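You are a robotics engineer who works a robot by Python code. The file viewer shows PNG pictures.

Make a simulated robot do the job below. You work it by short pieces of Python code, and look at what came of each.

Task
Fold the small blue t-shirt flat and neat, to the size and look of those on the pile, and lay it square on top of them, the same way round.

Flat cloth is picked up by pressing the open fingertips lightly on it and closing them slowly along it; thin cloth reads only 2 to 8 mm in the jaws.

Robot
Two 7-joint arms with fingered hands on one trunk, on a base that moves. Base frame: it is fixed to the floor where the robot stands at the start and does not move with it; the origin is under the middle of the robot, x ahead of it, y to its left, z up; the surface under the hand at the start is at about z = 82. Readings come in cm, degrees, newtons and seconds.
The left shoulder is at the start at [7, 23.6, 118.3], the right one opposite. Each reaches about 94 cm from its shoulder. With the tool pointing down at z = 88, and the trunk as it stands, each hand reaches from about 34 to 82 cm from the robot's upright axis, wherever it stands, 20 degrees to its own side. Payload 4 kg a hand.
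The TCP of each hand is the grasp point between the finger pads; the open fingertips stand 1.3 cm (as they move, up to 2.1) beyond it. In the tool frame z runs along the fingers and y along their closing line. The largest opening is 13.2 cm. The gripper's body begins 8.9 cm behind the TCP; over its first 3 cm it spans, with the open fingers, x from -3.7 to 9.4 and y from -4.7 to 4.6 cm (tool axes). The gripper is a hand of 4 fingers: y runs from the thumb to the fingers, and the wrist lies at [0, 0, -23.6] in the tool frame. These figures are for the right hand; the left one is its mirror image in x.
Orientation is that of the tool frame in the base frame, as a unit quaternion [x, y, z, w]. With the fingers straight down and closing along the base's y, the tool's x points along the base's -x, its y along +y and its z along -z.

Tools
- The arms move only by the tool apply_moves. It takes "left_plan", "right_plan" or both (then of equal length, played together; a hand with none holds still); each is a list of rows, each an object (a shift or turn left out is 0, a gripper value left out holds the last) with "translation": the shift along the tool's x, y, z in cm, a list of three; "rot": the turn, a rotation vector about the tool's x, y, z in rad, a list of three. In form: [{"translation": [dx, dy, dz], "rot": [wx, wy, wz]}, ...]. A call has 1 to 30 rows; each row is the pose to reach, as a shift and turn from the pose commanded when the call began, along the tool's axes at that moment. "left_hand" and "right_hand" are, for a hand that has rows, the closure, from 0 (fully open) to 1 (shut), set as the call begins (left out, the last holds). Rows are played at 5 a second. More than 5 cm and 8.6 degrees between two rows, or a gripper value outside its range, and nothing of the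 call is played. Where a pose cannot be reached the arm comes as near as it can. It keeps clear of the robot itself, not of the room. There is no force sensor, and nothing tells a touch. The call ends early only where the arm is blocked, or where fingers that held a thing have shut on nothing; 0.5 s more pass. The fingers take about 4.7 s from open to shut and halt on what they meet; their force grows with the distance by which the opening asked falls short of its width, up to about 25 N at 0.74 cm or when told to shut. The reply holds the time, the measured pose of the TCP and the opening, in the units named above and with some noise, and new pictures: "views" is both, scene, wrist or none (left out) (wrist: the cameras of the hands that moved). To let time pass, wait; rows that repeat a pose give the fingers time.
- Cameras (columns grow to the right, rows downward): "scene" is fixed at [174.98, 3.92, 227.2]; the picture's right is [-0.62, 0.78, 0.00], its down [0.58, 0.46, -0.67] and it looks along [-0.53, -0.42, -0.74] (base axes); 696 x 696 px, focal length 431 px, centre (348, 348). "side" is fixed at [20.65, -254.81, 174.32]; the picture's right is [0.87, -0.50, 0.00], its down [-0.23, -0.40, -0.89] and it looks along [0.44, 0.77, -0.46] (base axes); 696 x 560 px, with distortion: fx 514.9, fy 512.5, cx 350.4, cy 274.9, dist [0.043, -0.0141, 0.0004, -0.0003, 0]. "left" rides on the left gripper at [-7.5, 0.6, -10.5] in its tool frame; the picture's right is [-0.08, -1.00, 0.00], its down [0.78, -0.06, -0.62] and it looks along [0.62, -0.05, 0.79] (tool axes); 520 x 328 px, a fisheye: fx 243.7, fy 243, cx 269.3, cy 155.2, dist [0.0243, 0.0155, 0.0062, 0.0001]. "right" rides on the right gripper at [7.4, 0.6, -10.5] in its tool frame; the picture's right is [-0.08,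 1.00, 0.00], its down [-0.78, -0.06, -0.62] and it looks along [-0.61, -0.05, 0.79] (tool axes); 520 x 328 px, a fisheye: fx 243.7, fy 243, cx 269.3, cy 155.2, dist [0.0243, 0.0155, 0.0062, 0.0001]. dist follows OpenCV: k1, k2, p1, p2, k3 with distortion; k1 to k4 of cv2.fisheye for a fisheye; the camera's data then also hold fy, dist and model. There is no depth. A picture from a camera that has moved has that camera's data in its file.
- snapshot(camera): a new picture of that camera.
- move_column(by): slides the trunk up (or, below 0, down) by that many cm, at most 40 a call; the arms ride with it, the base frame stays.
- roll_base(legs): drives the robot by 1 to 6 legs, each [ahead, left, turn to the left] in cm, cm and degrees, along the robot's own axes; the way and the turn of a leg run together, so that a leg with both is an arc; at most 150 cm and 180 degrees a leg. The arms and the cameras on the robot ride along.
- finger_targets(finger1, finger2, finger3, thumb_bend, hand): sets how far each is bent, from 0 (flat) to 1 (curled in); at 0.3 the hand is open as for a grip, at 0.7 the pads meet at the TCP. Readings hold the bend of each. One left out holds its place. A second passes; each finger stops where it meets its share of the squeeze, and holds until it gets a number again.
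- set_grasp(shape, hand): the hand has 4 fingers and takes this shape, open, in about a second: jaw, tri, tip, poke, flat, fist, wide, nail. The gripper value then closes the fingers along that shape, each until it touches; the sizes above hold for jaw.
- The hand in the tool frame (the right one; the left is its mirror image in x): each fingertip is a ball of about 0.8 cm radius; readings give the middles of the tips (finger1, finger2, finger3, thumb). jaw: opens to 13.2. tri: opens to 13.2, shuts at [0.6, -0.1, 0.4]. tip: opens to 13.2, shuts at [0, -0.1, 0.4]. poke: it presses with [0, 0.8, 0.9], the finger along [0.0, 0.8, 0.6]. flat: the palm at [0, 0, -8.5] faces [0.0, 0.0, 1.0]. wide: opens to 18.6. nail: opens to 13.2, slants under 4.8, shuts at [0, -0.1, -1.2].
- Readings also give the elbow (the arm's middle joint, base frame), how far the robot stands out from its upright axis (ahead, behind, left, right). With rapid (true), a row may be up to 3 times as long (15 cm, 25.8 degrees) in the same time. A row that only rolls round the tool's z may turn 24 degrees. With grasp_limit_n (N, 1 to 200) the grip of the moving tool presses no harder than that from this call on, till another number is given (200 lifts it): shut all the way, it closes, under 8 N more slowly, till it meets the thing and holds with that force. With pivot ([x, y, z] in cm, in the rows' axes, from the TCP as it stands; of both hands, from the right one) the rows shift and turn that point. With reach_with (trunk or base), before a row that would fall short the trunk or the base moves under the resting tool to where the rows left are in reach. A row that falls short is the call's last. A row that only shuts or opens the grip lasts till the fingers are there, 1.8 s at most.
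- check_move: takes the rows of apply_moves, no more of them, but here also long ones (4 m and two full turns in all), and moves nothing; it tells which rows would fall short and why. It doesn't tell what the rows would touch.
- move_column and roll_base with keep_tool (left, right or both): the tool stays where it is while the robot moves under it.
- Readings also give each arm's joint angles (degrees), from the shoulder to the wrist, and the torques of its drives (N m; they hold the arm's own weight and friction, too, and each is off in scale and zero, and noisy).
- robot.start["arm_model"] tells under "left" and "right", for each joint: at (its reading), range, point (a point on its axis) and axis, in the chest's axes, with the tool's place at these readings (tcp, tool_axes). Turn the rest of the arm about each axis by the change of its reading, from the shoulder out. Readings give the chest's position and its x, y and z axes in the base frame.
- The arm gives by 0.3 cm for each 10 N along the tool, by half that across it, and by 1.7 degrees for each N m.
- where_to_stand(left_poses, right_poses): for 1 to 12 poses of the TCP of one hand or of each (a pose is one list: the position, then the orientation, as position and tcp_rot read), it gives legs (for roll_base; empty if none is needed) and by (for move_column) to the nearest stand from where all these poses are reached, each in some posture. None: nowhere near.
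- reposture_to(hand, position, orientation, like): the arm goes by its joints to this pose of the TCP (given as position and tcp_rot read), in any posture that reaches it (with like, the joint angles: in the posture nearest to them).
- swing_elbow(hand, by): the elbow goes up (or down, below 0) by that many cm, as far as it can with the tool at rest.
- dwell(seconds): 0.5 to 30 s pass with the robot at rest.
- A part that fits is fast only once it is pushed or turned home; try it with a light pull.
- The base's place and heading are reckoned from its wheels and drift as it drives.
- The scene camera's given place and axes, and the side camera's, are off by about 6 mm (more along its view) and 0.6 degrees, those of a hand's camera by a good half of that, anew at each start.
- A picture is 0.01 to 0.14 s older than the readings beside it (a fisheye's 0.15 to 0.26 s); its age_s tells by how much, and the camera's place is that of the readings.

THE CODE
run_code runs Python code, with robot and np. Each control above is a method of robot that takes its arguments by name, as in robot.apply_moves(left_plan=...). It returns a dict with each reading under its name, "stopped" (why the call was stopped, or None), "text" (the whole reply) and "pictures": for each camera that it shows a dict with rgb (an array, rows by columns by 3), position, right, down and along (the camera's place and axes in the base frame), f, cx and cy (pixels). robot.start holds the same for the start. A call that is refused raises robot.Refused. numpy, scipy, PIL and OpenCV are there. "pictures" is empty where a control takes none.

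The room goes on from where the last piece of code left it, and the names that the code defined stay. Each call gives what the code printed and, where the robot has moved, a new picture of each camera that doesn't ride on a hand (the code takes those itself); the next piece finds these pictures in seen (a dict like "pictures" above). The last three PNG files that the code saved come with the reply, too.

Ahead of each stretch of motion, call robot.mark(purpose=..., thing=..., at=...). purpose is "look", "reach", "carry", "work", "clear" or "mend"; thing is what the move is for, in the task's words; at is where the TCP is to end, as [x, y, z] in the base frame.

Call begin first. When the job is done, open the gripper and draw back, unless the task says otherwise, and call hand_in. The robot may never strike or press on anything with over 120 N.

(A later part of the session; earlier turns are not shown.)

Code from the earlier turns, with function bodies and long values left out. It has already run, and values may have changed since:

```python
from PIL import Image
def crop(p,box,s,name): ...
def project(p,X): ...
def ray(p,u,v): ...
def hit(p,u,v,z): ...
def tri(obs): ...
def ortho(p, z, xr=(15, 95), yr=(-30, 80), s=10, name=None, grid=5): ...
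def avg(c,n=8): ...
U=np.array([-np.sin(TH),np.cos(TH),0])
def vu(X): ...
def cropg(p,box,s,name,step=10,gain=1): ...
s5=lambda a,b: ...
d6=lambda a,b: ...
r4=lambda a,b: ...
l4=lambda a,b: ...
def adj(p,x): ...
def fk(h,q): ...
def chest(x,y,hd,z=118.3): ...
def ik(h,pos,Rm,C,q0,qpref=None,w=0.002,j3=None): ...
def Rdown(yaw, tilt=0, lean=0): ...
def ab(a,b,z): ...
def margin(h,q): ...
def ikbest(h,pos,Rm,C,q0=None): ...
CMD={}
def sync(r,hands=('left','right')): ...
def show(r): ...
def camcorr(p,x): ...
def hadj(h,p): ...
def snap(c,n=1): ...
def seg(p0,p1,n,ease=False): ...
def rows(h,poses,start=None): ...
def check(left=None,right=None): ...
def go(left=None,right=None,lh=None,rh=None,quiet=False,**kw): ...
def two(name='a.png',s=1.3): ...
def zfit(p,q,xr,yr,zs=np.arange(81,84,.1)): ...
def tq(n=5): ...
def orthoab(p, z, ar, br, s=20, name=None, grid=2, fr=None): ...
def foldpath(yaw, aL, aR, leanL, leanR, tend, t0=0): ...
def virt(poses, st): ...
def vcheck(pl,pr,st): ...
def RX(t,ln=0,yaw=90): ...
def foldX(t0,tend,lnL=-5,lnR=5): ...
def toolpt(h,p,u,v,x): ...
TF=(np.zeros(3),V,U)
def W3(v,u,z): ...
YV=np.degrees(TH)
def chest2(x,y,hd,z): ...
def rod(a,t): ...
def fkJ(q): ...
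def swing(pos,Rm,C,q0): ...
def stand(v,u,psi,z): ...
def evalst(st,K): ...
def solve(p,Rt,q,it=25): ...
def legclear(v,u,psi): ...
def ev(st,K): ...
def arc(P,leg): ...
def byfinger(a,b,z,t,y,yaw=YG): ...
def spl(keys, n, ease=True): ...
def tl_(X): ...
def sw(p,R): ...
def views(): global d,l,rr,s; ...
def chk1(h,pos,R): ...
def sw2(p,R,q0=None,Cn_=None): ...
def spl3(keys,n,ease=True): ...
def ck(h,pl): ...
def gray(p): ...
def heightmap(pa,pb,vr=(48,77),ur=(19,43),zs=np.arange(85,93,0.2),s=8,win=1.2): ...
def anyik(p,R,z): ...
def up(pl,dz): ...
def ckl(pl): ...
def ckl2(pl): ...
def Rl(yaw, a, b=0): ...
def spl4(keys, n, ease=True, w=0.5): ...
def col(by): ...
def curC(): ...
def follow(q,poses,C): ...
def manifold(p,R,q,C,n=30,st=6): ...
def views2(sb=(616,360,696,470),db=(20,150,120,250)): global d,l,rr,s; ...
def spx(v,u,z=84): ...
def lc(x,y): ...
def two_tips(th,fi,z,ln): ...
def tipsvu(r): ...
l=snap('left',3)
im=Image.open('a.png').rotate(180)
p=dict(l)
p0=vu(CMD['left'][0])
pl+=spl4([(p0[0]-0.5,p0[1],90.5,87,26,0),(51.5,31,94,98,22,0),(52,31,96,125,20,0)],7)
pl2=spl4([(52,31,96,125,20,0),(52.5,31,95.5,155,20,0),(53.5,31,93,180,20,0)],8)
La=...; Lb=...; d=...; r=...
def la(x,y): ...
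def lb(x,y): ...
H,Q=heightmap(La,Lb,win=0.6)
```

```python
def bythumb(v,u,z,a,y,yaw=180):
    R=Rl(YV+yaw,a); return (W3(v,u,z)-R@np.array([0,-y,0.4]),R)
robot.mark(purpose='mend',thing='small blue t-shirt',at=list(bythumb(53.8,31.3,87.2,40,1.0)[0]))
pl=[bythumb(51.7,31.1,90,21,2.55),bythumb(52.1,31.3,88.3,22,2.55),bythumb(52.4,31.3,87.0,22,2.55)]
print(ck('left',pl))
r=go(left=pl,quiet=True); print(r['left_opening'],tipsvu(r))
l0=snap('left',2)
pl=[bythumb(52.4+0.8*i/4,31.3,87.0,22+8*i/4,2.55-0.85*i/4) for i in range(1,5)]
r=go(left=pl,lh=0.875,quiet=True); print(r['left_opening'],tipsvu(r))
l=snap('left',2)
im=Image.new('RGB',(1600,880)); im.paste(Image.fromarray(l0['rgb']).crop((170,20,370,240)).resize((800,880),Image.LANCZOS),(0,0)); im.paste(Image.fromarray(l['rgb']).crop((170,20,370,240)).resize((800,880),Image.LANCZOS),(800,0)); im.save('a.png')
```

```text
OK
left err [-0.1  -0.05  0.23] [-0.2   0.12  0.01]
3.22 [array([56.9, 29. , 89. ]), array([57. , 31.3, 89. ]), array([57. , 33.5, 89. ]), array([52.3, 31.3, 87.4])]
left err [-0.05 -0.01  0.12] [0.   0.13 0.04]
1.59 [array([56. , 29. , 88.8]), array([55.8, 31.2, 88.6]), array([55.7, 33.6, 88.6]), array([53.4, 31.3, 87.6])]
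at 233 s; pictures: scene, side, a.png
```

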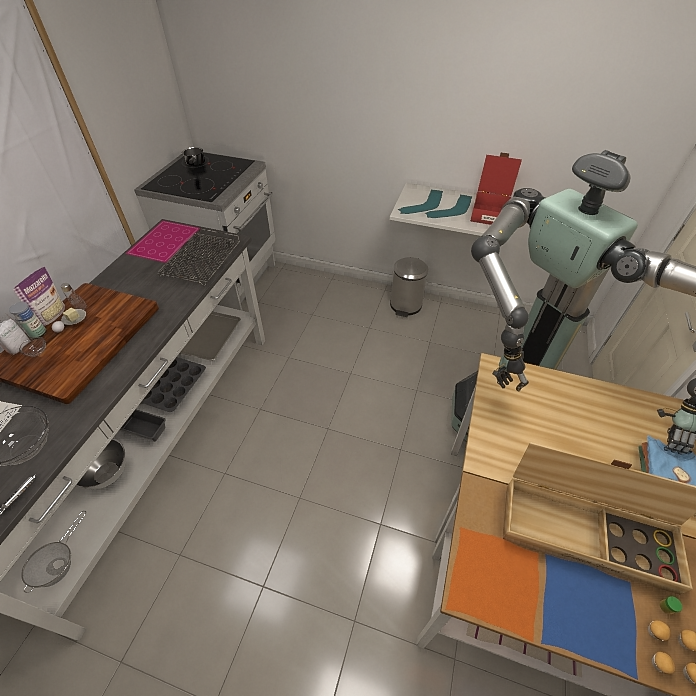

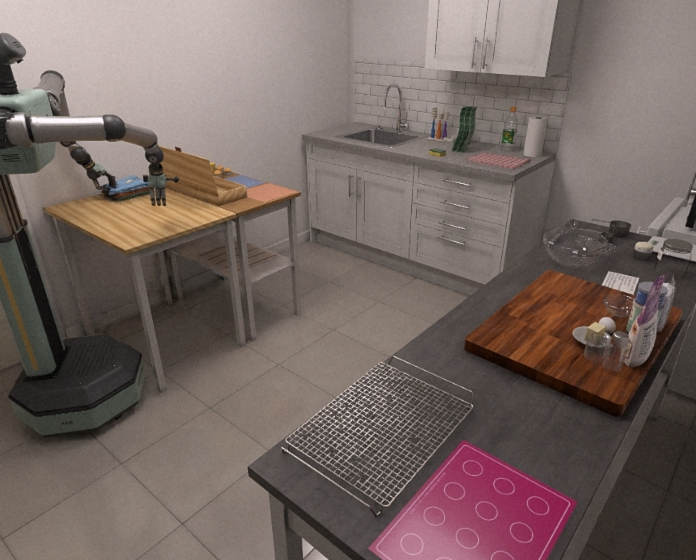

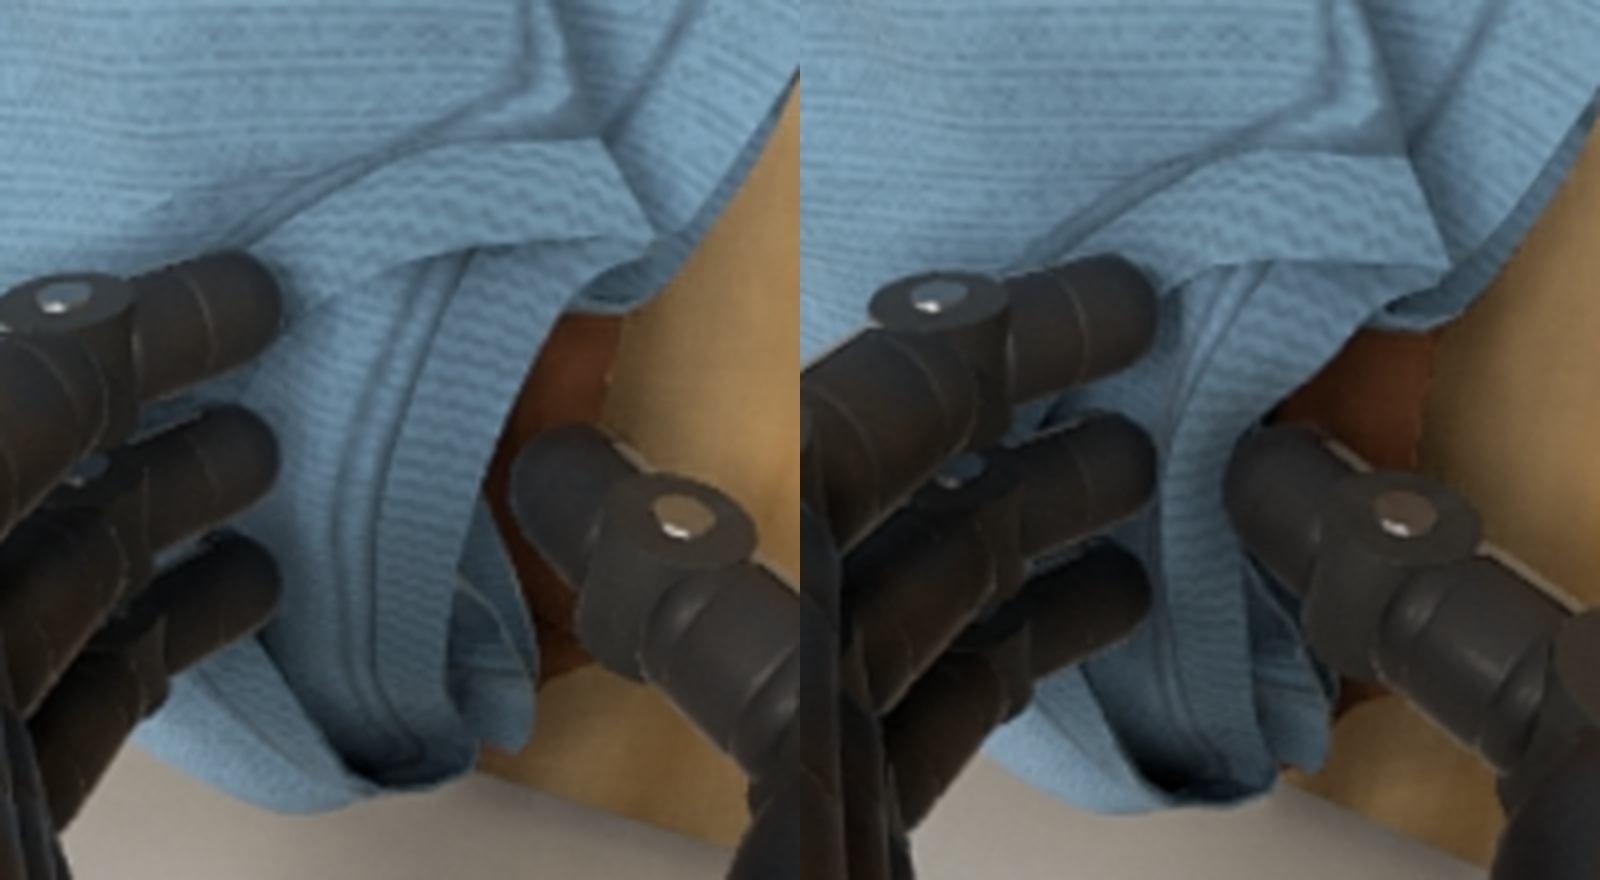

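```python
p0,R0=CMD['left']; print(vu(p0))
r=go(left=[(p0+[0,0,-0.1],R0)]*5,lh=1.0,grasp_limit_n=6,quiet=True); print(r['left_opening'],tipsvu(r))
l0=snap('left',2)
q0=vu(p0)
robot.mark(purpose='work',thing='small blue t-shirt',at=list(W3(q0[0]-2.2,q0[1]-0.4,q0[2]+1.5)))
pl=[(W3(q0[0]-0.2,q0[1],q0[2]+0.8),R0),(W3(q0[0]-0.7,q0[1]-0.1,q0[2]+1.5),R0),(W3(q0[0]-1.4,q0[1]-0.25,q0[2]+1.7),R0),(W3(q0[0]-2.2,q0[1]-0.4,q0[2]+1.7),R0)]
r=go(left=pl,quiet=True); print(r['left_opening'],tipsvu(r))
l=snap('left',2); s=snap('scene',8); d=snap('side',10); rr=snap('right',3)
im=Image.new('RGB',(1600,880)); im.paste(Image.fromarray(l0['rgb']).crop((170,20,370,240)).resize((800,880),Image.LANCZOS),(0,0)); im.paste(Image.fromarray(l['rgb']).crop((170,20,370,240)).resize((800,880),Image.LANCZOS),(800,0)); im.save('a.png')
ims=[orthoab(p,88,(46,78),(17,45),24,fr=TF) for p in (s,l)]
Image.fromarray(np.hstack(ims)).save('b.png'); crop(rr,(20,90,140,210),7,'c.png')
```

```text
[54.47 31.3  88.2 ]
left err [-0.06 -0.05  0.18] [0.   0.13 0.04]
0.57 [array([55.4, 29. , 88.4]), array([55.5, 31.4, 88.3]), array([55.3, 33.6, 88.3]), array([53.7, 31.3, 87.6])]
left err [-0.13 -0.11  0.15] [0.06 0.22 0.06]
0.53 [array([53.1, 28.6, 90. ]), array([53.2, 31. , 90.1]), array([52.9, 33.2, 90.1]), array([51.4, 30.9, 89.4])]
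at 237 s; pictures: scene, side, a.png, b.png, c.png
```

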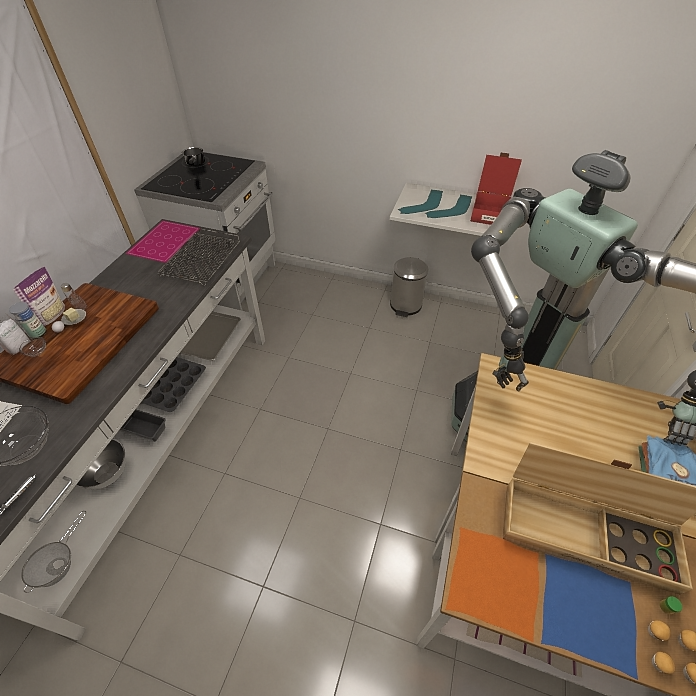

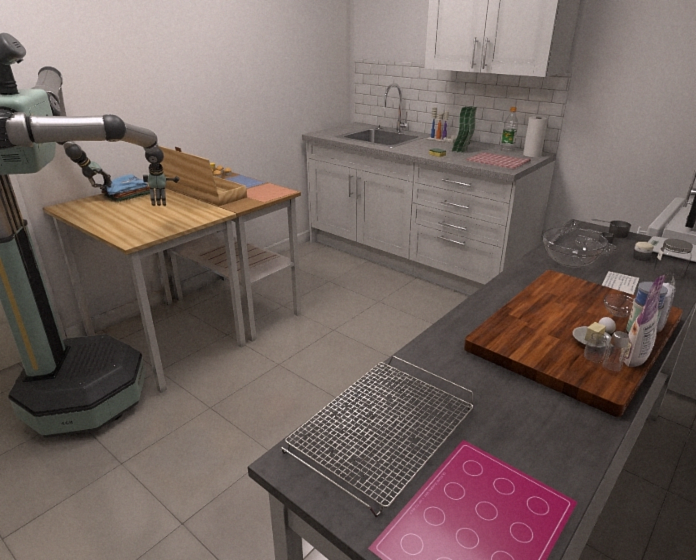

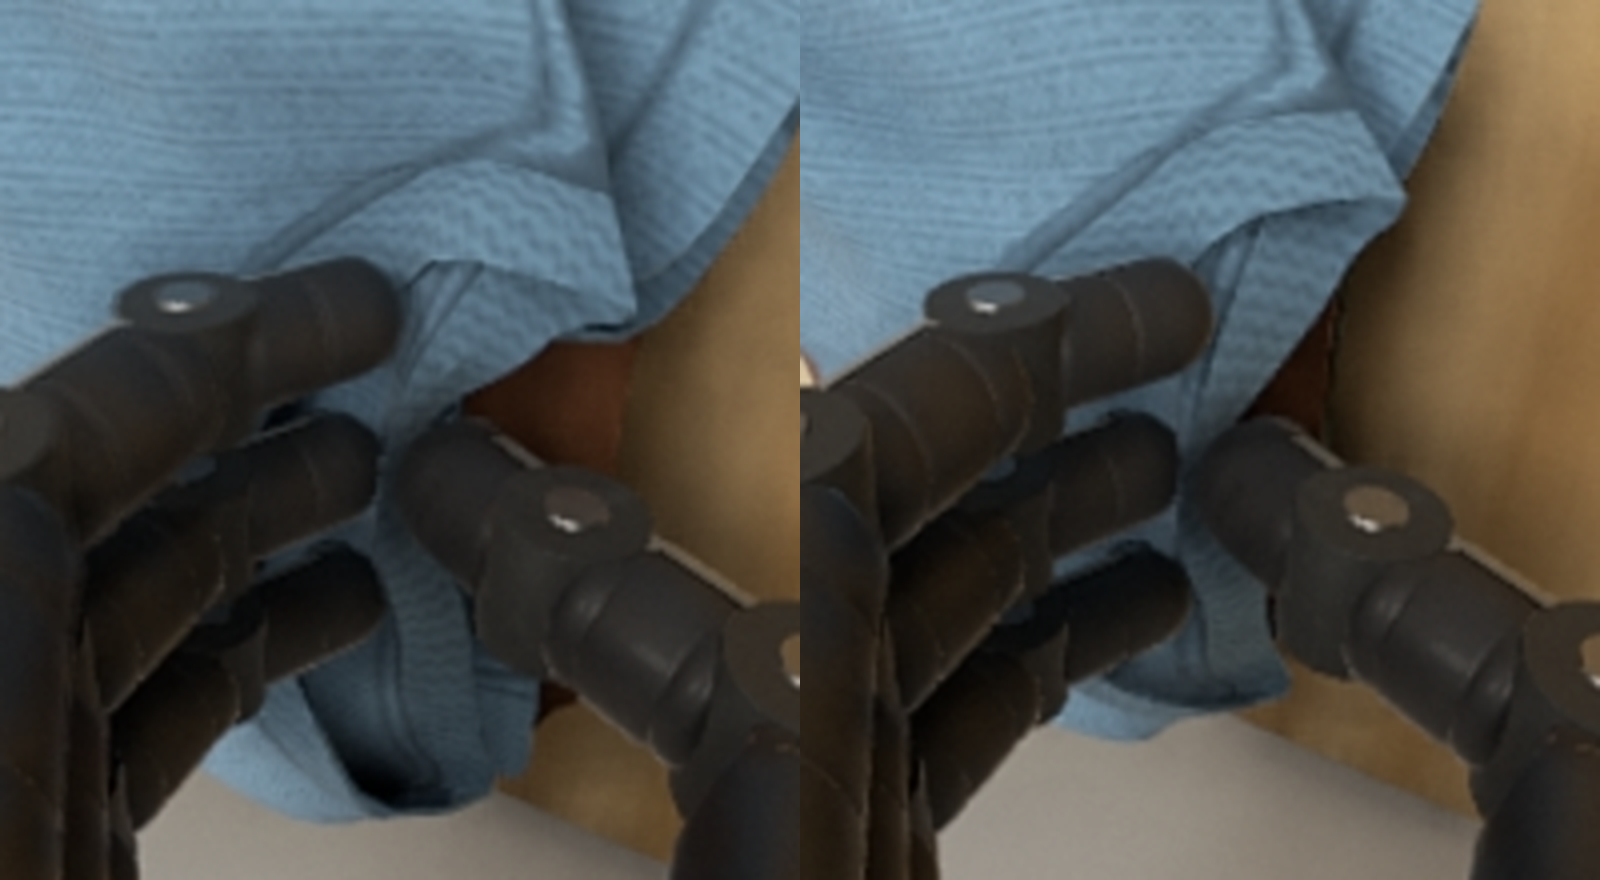

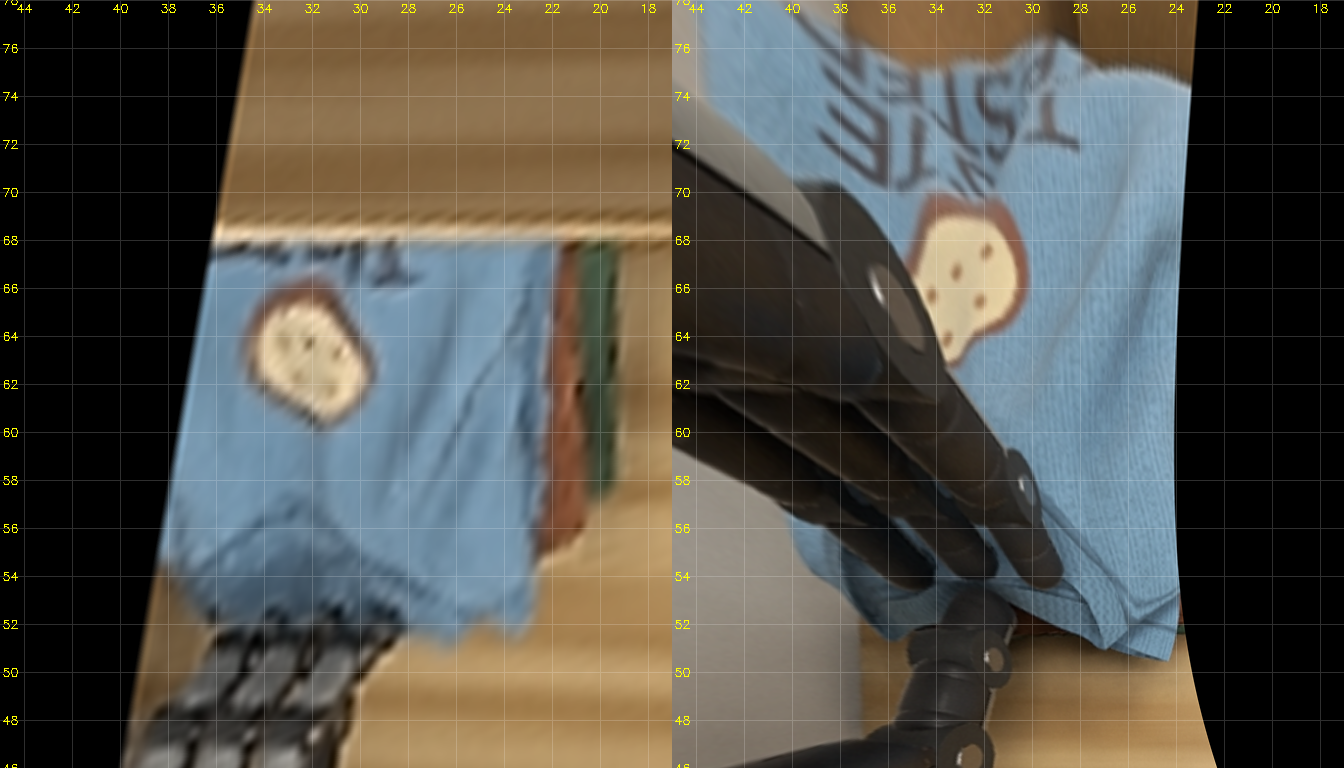

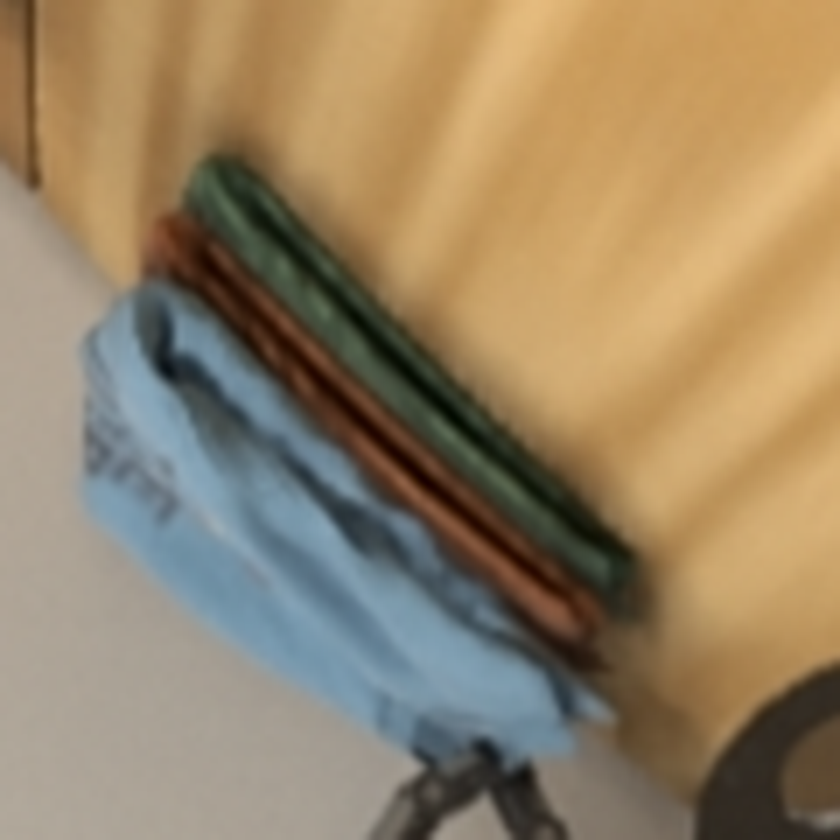

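```python
q1=vu(CMD['left'][0]); R0=CMD['left'][1]
r=go(left=[(W3(q1[0]-0.2,q1[1],q1[2]-0.7),R0),(W3(q1[0]-0.35,q1[1],q1[2]-1.3),R0)],quiet=True)
robot.mark(purpose='clear',thing='small blue t-shirt',at=list(W3(60,31,98)))
q2=vu(CMD['left'][0])
pl=[(W3(q2[0]-1.4*i/5,q2[1],q2[2]+0.1*i/5),R0) for i in range(1,6)]
pl+=spl4([(q2[0]-1.4,q2[1],q2[2]+0.1,180,30,0),(q2[0]-1.6,31,92,180,27,0),(53,31,97,172,20,0),(59,31,99.5,150,12,0)],10)
print(ck('left',pl))
r=go(left=pl,lh=0.72,quiet=True); print(r['left_opening'],r['left_joint angles'])
La=snap('left',4); s=snap('scene',8); d=snap('side',10); rr=snap('right',3)
ims=[orthoab(p,88,(46,78),(17,45),24,fr=TF) for p in (s,La)]
Image.fromarray(np.hstack(ims)).save('a.png'); cropg(d,(92,165,155,205),17,'b.png',step=5,gain=1.4); crop(rr,(20,90,140,210),7,'c.png')
```

```text
left err [-0.1  -0.06  0.08] [0.   0.13 0.04]
OK
left err [-0.05 -0.1   0.14] [-0.15  0.19 -0.07]
3.63 [1.4, 124.9, -79.0, 103.4, -1.7, 13.8, 102.3]
at 241 s; pictures: scene, side, a.png, b.png, c.png
```

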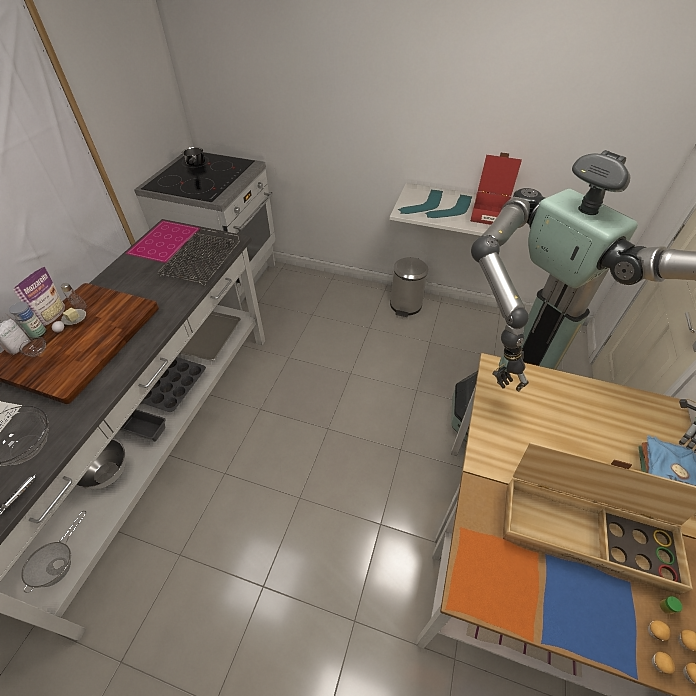

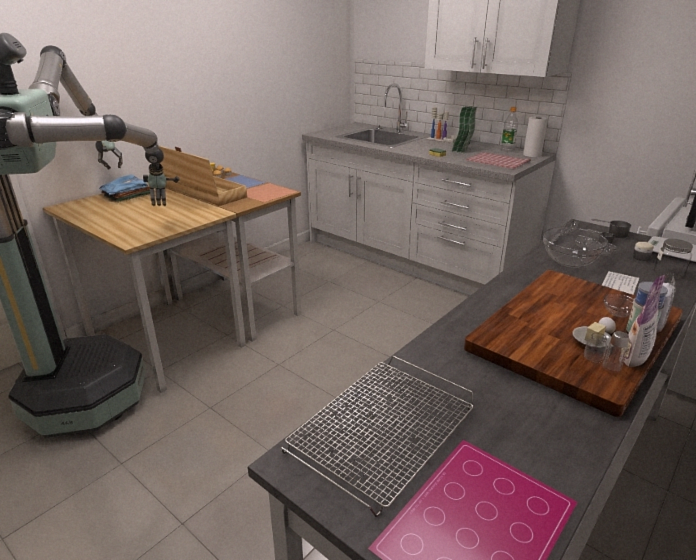

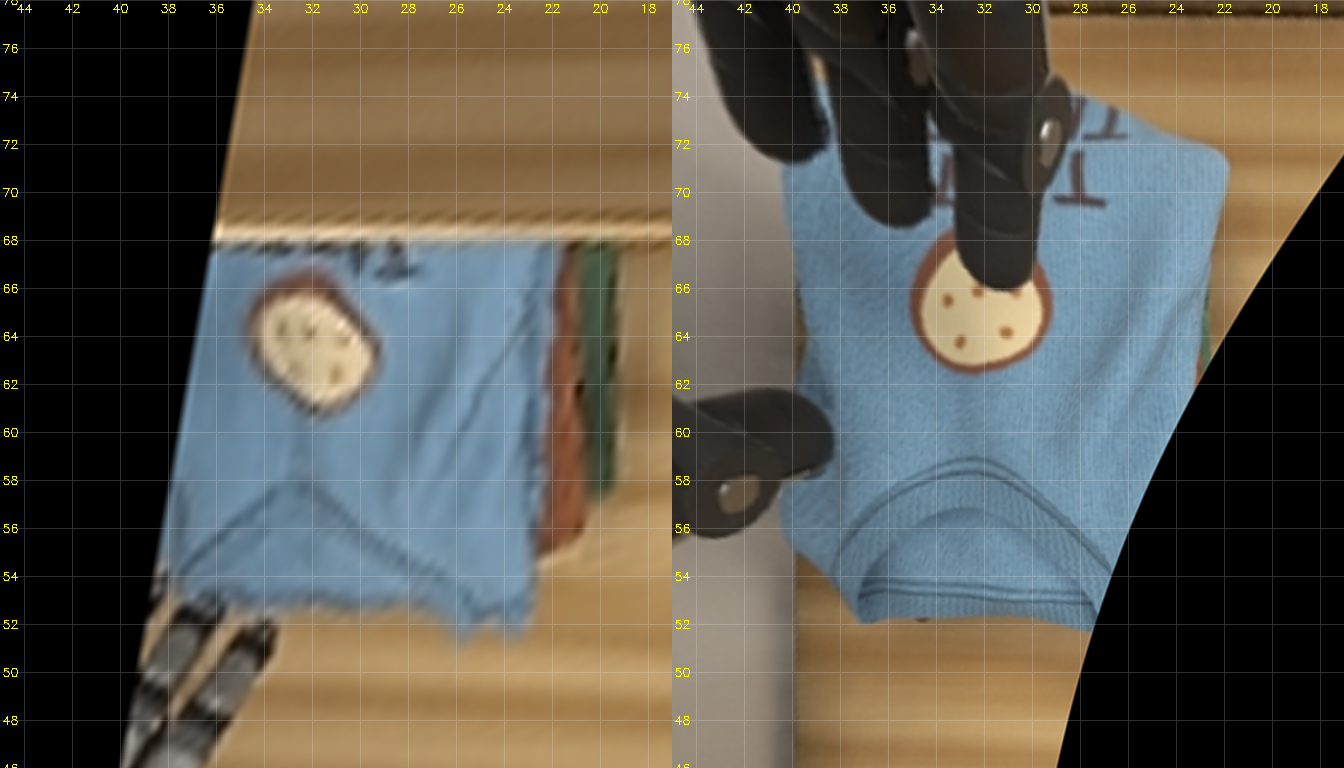

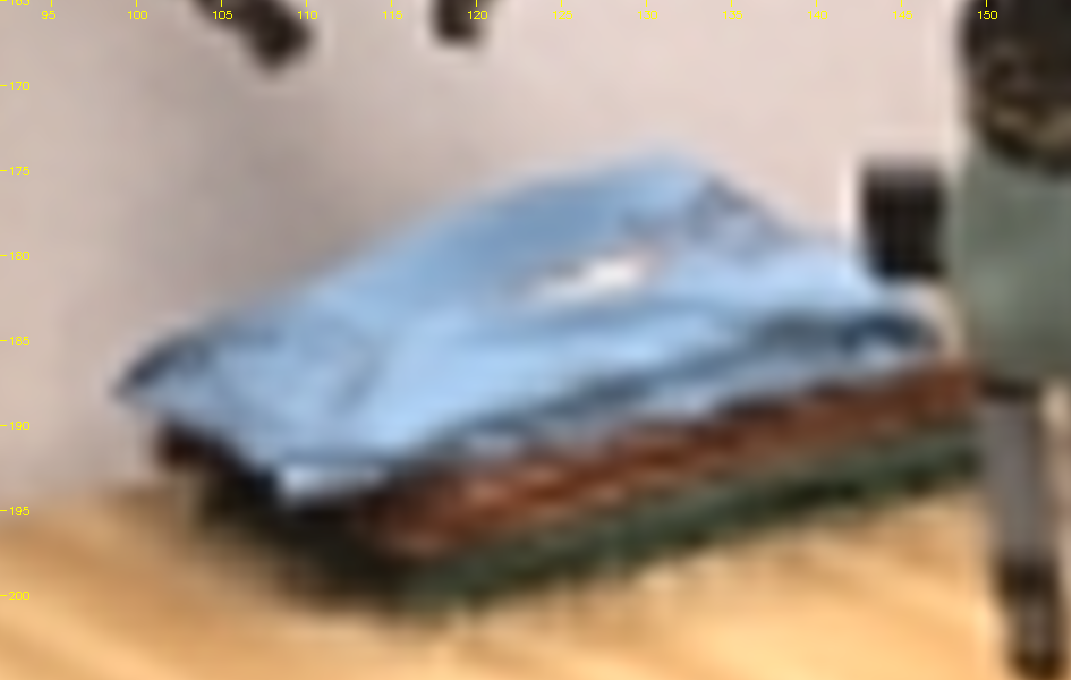

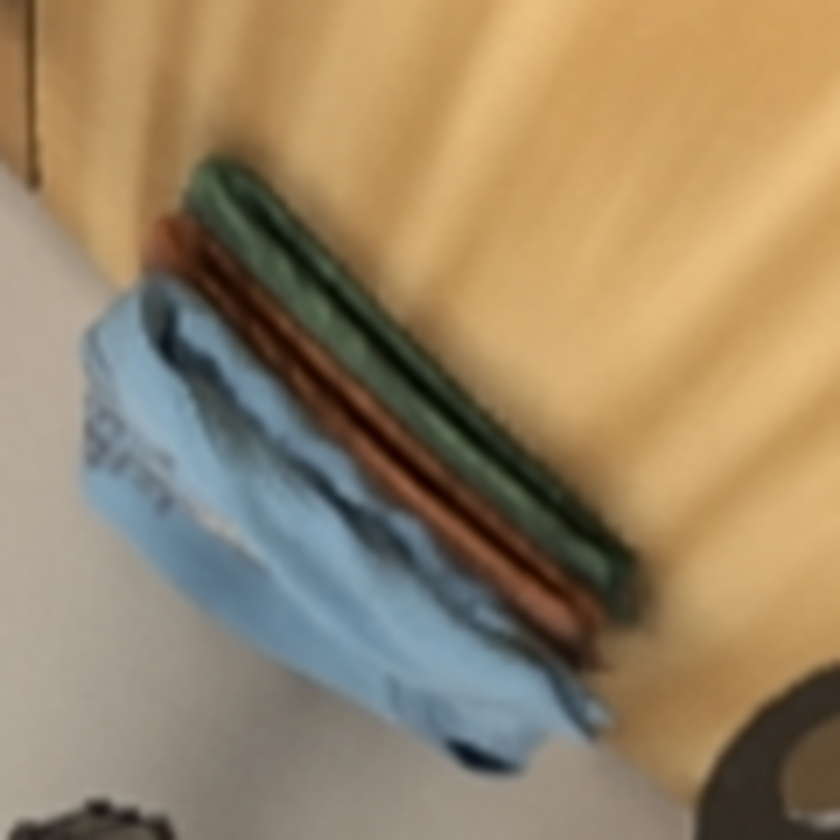

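```python
robot.mark(purpose='reach',thing='small blue t-shirt',at=list(W3(67,31,98)))
pl=spl4([(59,31,99.5,150,12,0),(63,31,100,150,12,3),(67.5,31,99,155,12,6)],6)
print(ck('left',pl))
r=go(left=pl,lh=0.45,quiet=True); print(r['left_opening'],r['left_joint angles'])
Lb=snap('left',4); crop(Lb,(100,0,480,260),3.6,'a.png')
H,Q=heightmap(La,Lb,win=0.8)
print('   u',*[f'{u:5d}' for u in range(41,22,-2)])
for v in list(range(74,50,-2)): print(f'{v:4d}',*[ (f'{H[int((77-v)*8),int((43-u)*8)]:5.1f}' if Q[int((77-v)*8),int((43-u)*8)]>0.55 else '    .') for u in range(41,22,-2)])
orthoab(Lb,89,(46,78),(17,45),28,'b.png',fr=TF)
```

```text
OK
left err [-0.15 -0.08  0.07] [-0.19  0.04  0.13]
7.27 [-6.9, 118.5, -60.3, 91.3, -16.2, 14.6, 107.9]
   u    41    39    37    35    33    31    29    27    25    23
  74     .     .     .     .     .     .     .     .     .     .
  72     .     .     .     .     .     .     .     .     .     .
  70     .     .     .     .     .     .     .  89.6     .     .
  68     .     .  87.6     .     .     .     .  89.8     .     .
  66     .     .  87.2  88.8     .     .  88.8     .     .     .
  64     .     .  87.6  88.0  88.4  89.0  89.2     .     .     .
  62     .  85.8  88.2  88.2  88.6  89.0     .     .     .     .
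  60  85.2  86.0  87.2  88.6  88.4  88.6     .     .     .     .
  58     .     .     .  89.4  88.2  88.4     .     .     .     .
  56     .     .     .     .  88.0     .     .     .     .     .
  54  86.0     .     .  87.2  87.2  87.2     .     .     .     .
  52     .     .     .     .  87.0     .     .     .     .  92.8
at 243 s; pictures: scene, side, a.png, b.png
```

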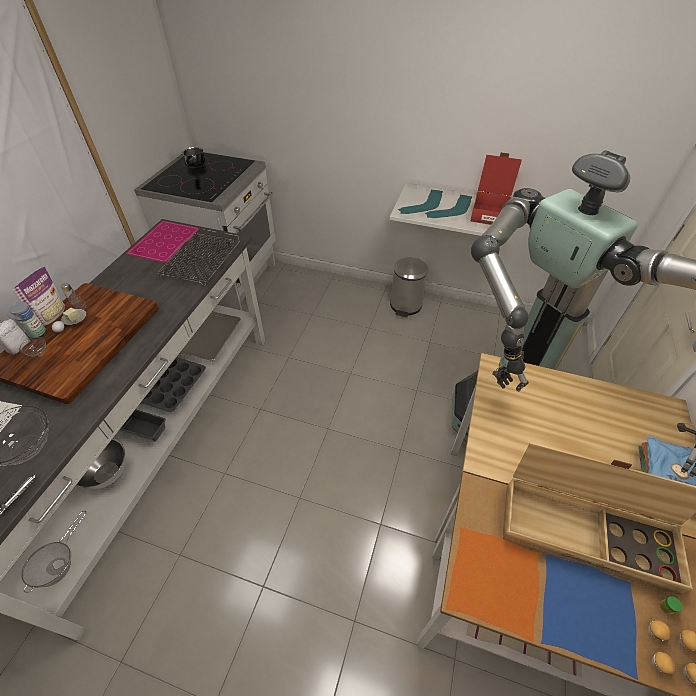

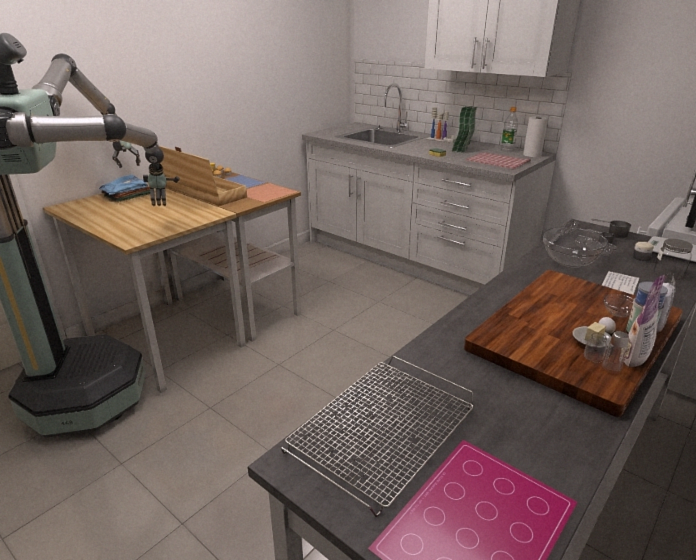

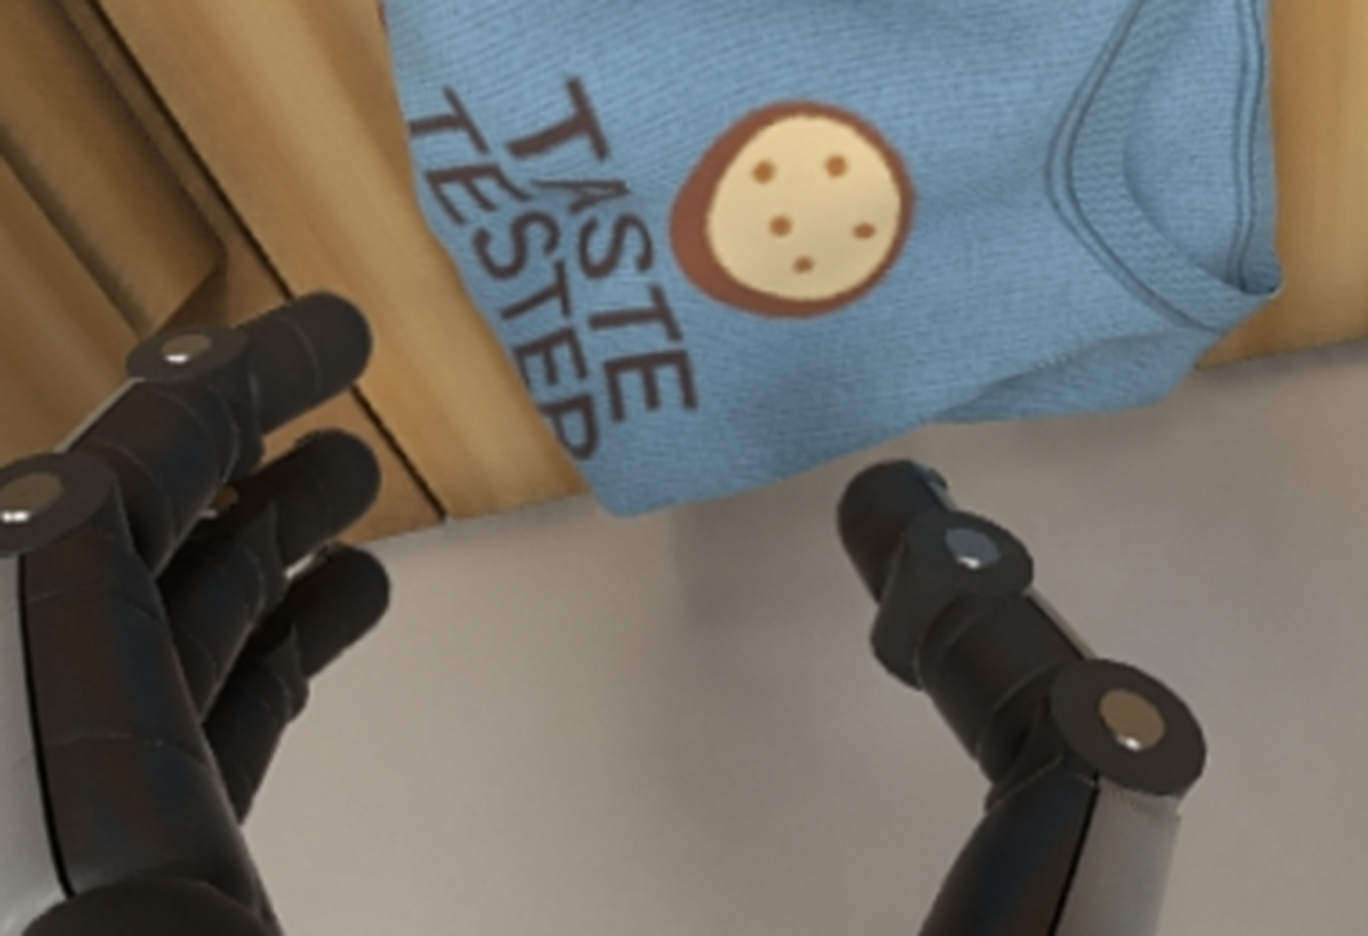

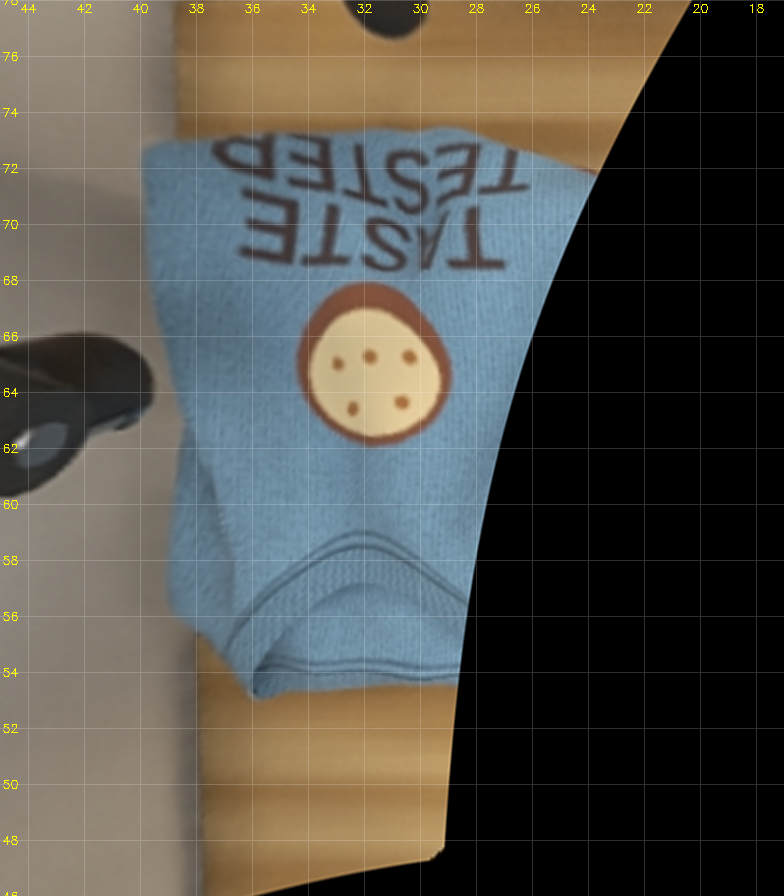

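```python
for nm,o in dict(noseL=[(Lb,100+617/3.6,517/3.6),(d,131,174.3)],noseL3=[(Lb,100+617/3.6,517/3.6),(d,131,174.3),(rr,32,160)],E=[(Lb,100+690/3.6,408/3.6),(d,128.5,178)],T=[(Lb,100+575/3.6,85/3.6),(s,*project(s,W3(66.8,27.6,88)))],
   ridge=[(Lb,100+925/3.6,424/3.6),(d,118,178.3)]).items():
    X,e=tri(o); print(nm,vu(X),e)
for u in (36,38,39): print(u,[np.round(vu(d['position']+ray(d,*q)*((u-vu(d['position'])[1])/(ray(d,*q)@U))),1) for q in [(131,174.3),(122,176.3),(113,180.5),(104,184.5)]])
```

```text
noseL [71.65 38.61 90.56] [array([1.3, 0.1]), array([ 0.2, -0. ])]
noseL3 [71.12 37.82 91.25] [array([ 2.3, -1.4]), array([-0.2, -0.8]), array([ 0.3, -1.4])]
E [68.69 36.2  89.49] [array([2. , 0.3]), array([ 0.4, -0. ])]
T [68.14 26.76 89.85] [array([ 0.1, -3.1]), array([0.9, 0.3])]
ridge [62.97 37.29 90.37] [array([-0.9, -0.5]), array([-0.2, -0. ])]
36 [array([70.2, 36. , 91.3]), array([64.9, 36. , 91.3]), array([59.5, 36. , 90.1]), array([54.2, 36. , 89. ])]
38 [array([71.2, 38. , 90.7]), array([65.9, 38. , 90.7]), array([60.4, 38. , 89.5]), array([55. , 38. , 88.4])]
39 [array([71.7, 39. , 90.4]), array([66.3, 39. , 90.4]), array([60.8, 39. , 89.2]), array([55.5, 39. , 88.1])]
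at 243 s; pictures: none, as the robot has not moved
```

```python
def press_pose(v,z,a=4,u=31.2,yaw=91): 
    R=Rl(YV+yaw,a); return (W3(v,u,z)-R@np.array([0,0,0.45]),R)
robot.mark(purpose='work',thing='small blue t-shirt',at=list(press_pose(70,88.4)[0]))
pl=spl4([(67.5,31,99,155,12,6),(68.5,31.1,97.5,120,9,3),(69.6,31.2,94,94,5,0),(70,31.2,92.3,91,4,0)],12)+[press_pose(70,90.6),press_pose(70,89.5),press_pose(70,88.8)]
print(ck('left',pl))
if ck('left',pl)=='OK':
    r=go(left=pl,lh=0.15,quiet=True); print(r['left_opening'],tipsvu(r),r['left_joint angles'])
    l=snap('left',2); crop(l,(0,0,520,328),2.5,'a.png'); d=snap('side',8); cropg(d,(92,160,155,205),17,'b.png',step=5,gain=1.4); rr=snap('right',3); crop(rr,(20,90,140,210),7,'c.png')
```

```text
OK
left err [-0.01 -0.03  0.12] [-0.09  0.03  0.28]
11.18 [array([67.8, 24.8, 88.8]), array([70.1, 24.8, 88.9]), array([72.4, 25. , 89.1]), array([69.9, 37.8, 89.1])] [-52.7, 107.5, -26.0, 65.7, -8.6, 31.3, 49.5]
at 247 s; pictures: scene, side, a.png, b.png, c.png
```

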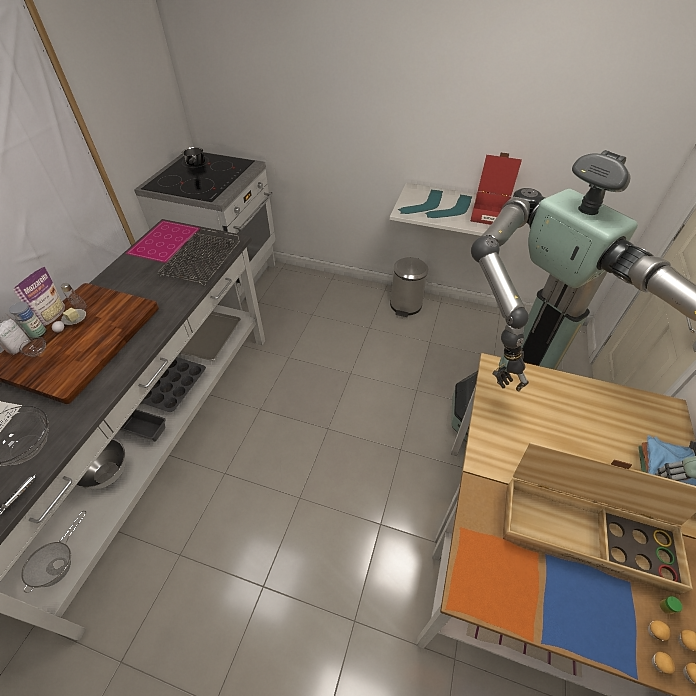

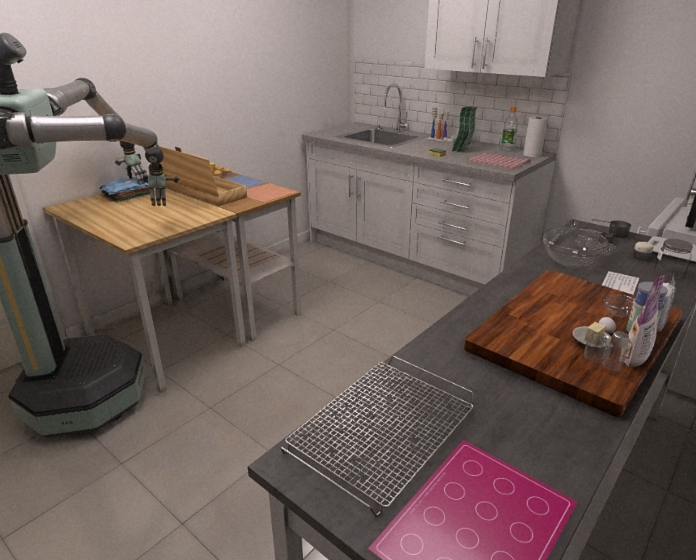

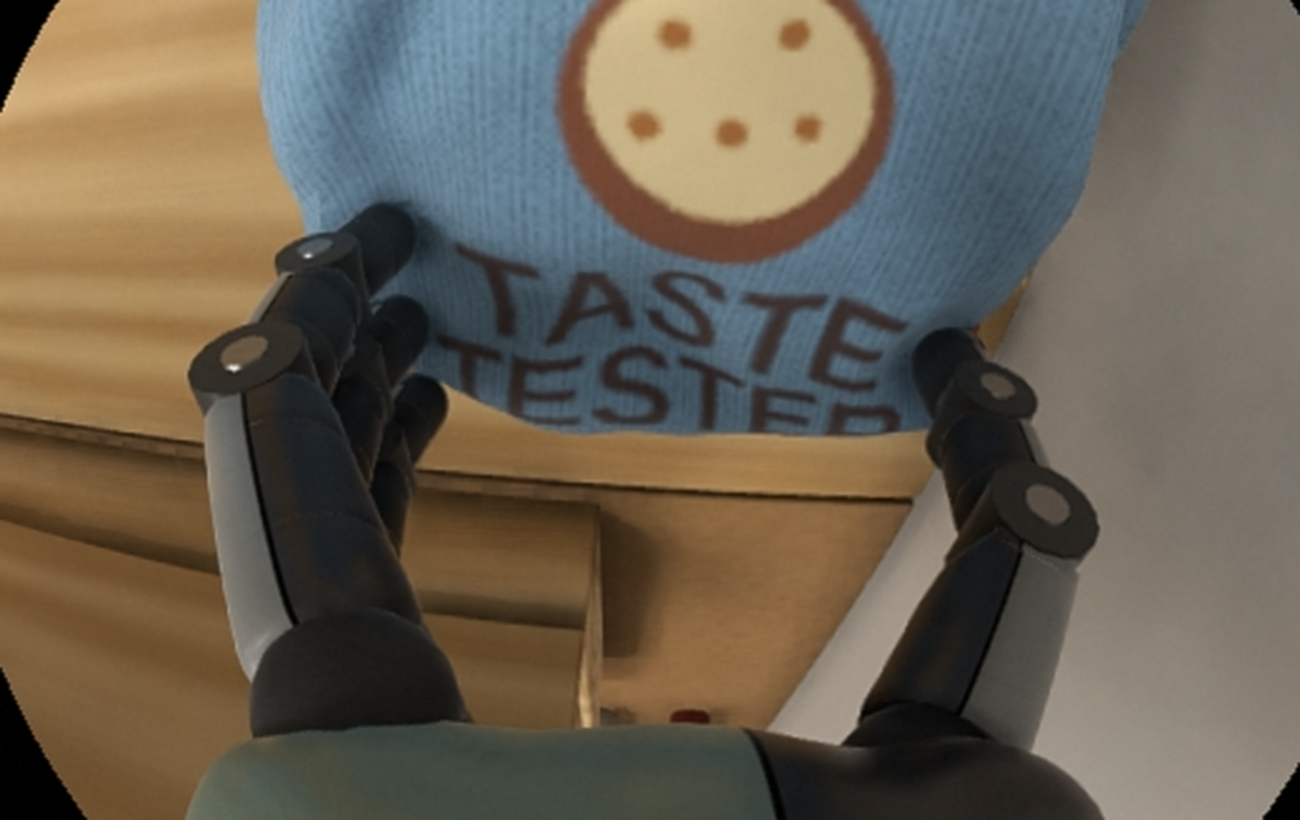

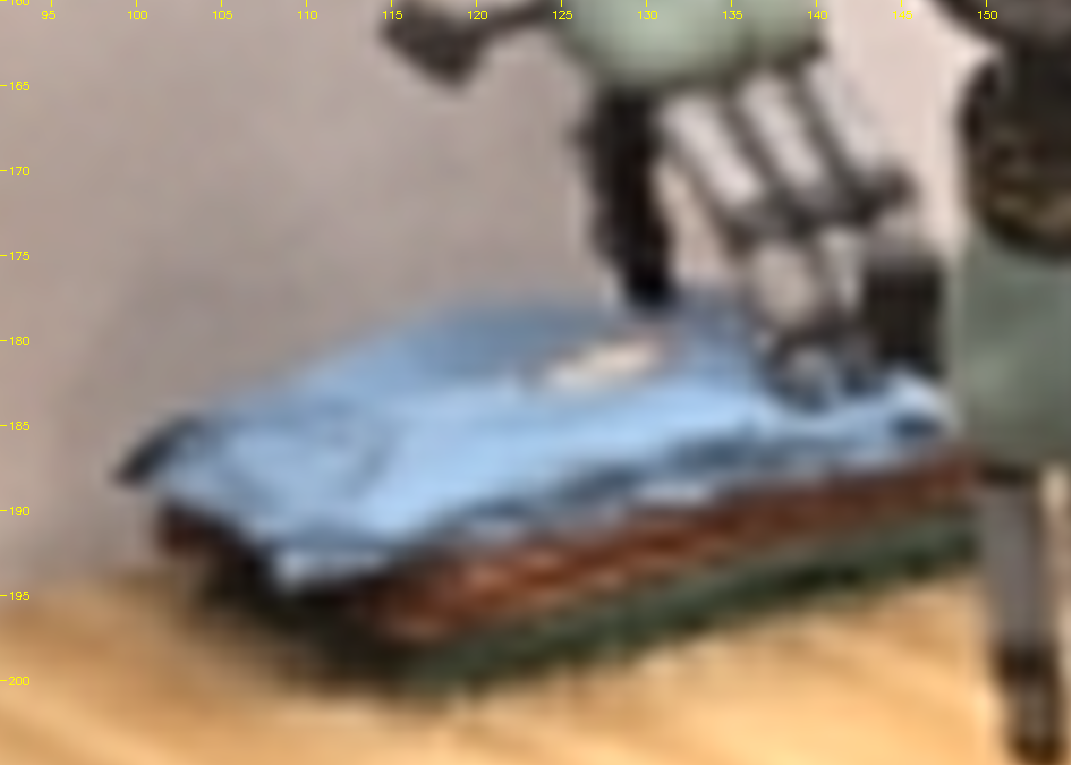

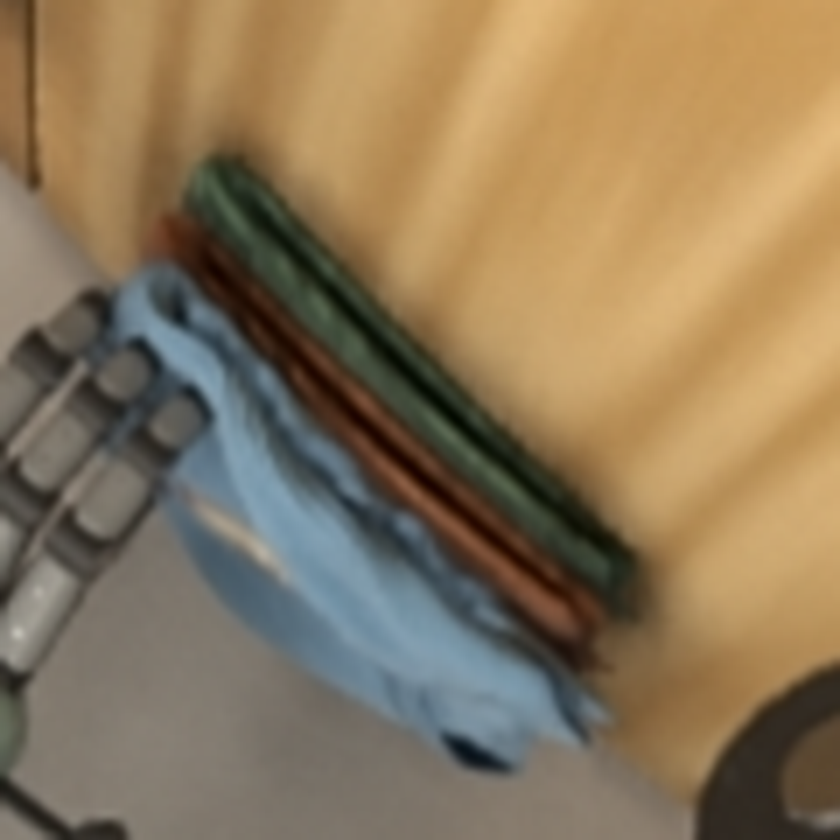

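```python
r=go(left=[press_pose(70.1,88.2),press_pose(70.2,87.75)],quiet=True); print(tipsvu(r))
e=r['left_position'][2]-CMD['left'][0][2]
if e<0.35:
    r=go(left=[press_pose(70.2,87.35)],quiet=True); print(tipsvu(r))
d=snap('side',8); cropg(d,(92,160,155,205),17,'a.png',step=5,gain=1.4)
pl=[press_pose(70.2,89),press_pose(69.5,91.3),press_pose(67,92.8),press_pose(64.5,92.8)]
r=go(left=pl,quiet=True)
d=snap('side',8); cropg(d,(92,160,155,205),17,'b.png',step=5,gain=1.4); rr=snap('right',3); crop(rr,(20,90,140,210),7,'c.png')
```

```text
left err [-0.09 -0.01  0.41] [-0.32 -0.01  0.16]
[array([68. , 24.8, 87.9]), array([70.2, 24.7, 88.2]), array([72.5, 25. , 88.4]), array([70. , 37.8, 88.3])]
left err [-0.06 -0.04  0.19] [0.02 0.05 0.17]
at 250 s; pictures: scene, side, a.png, b.png, c.png
```

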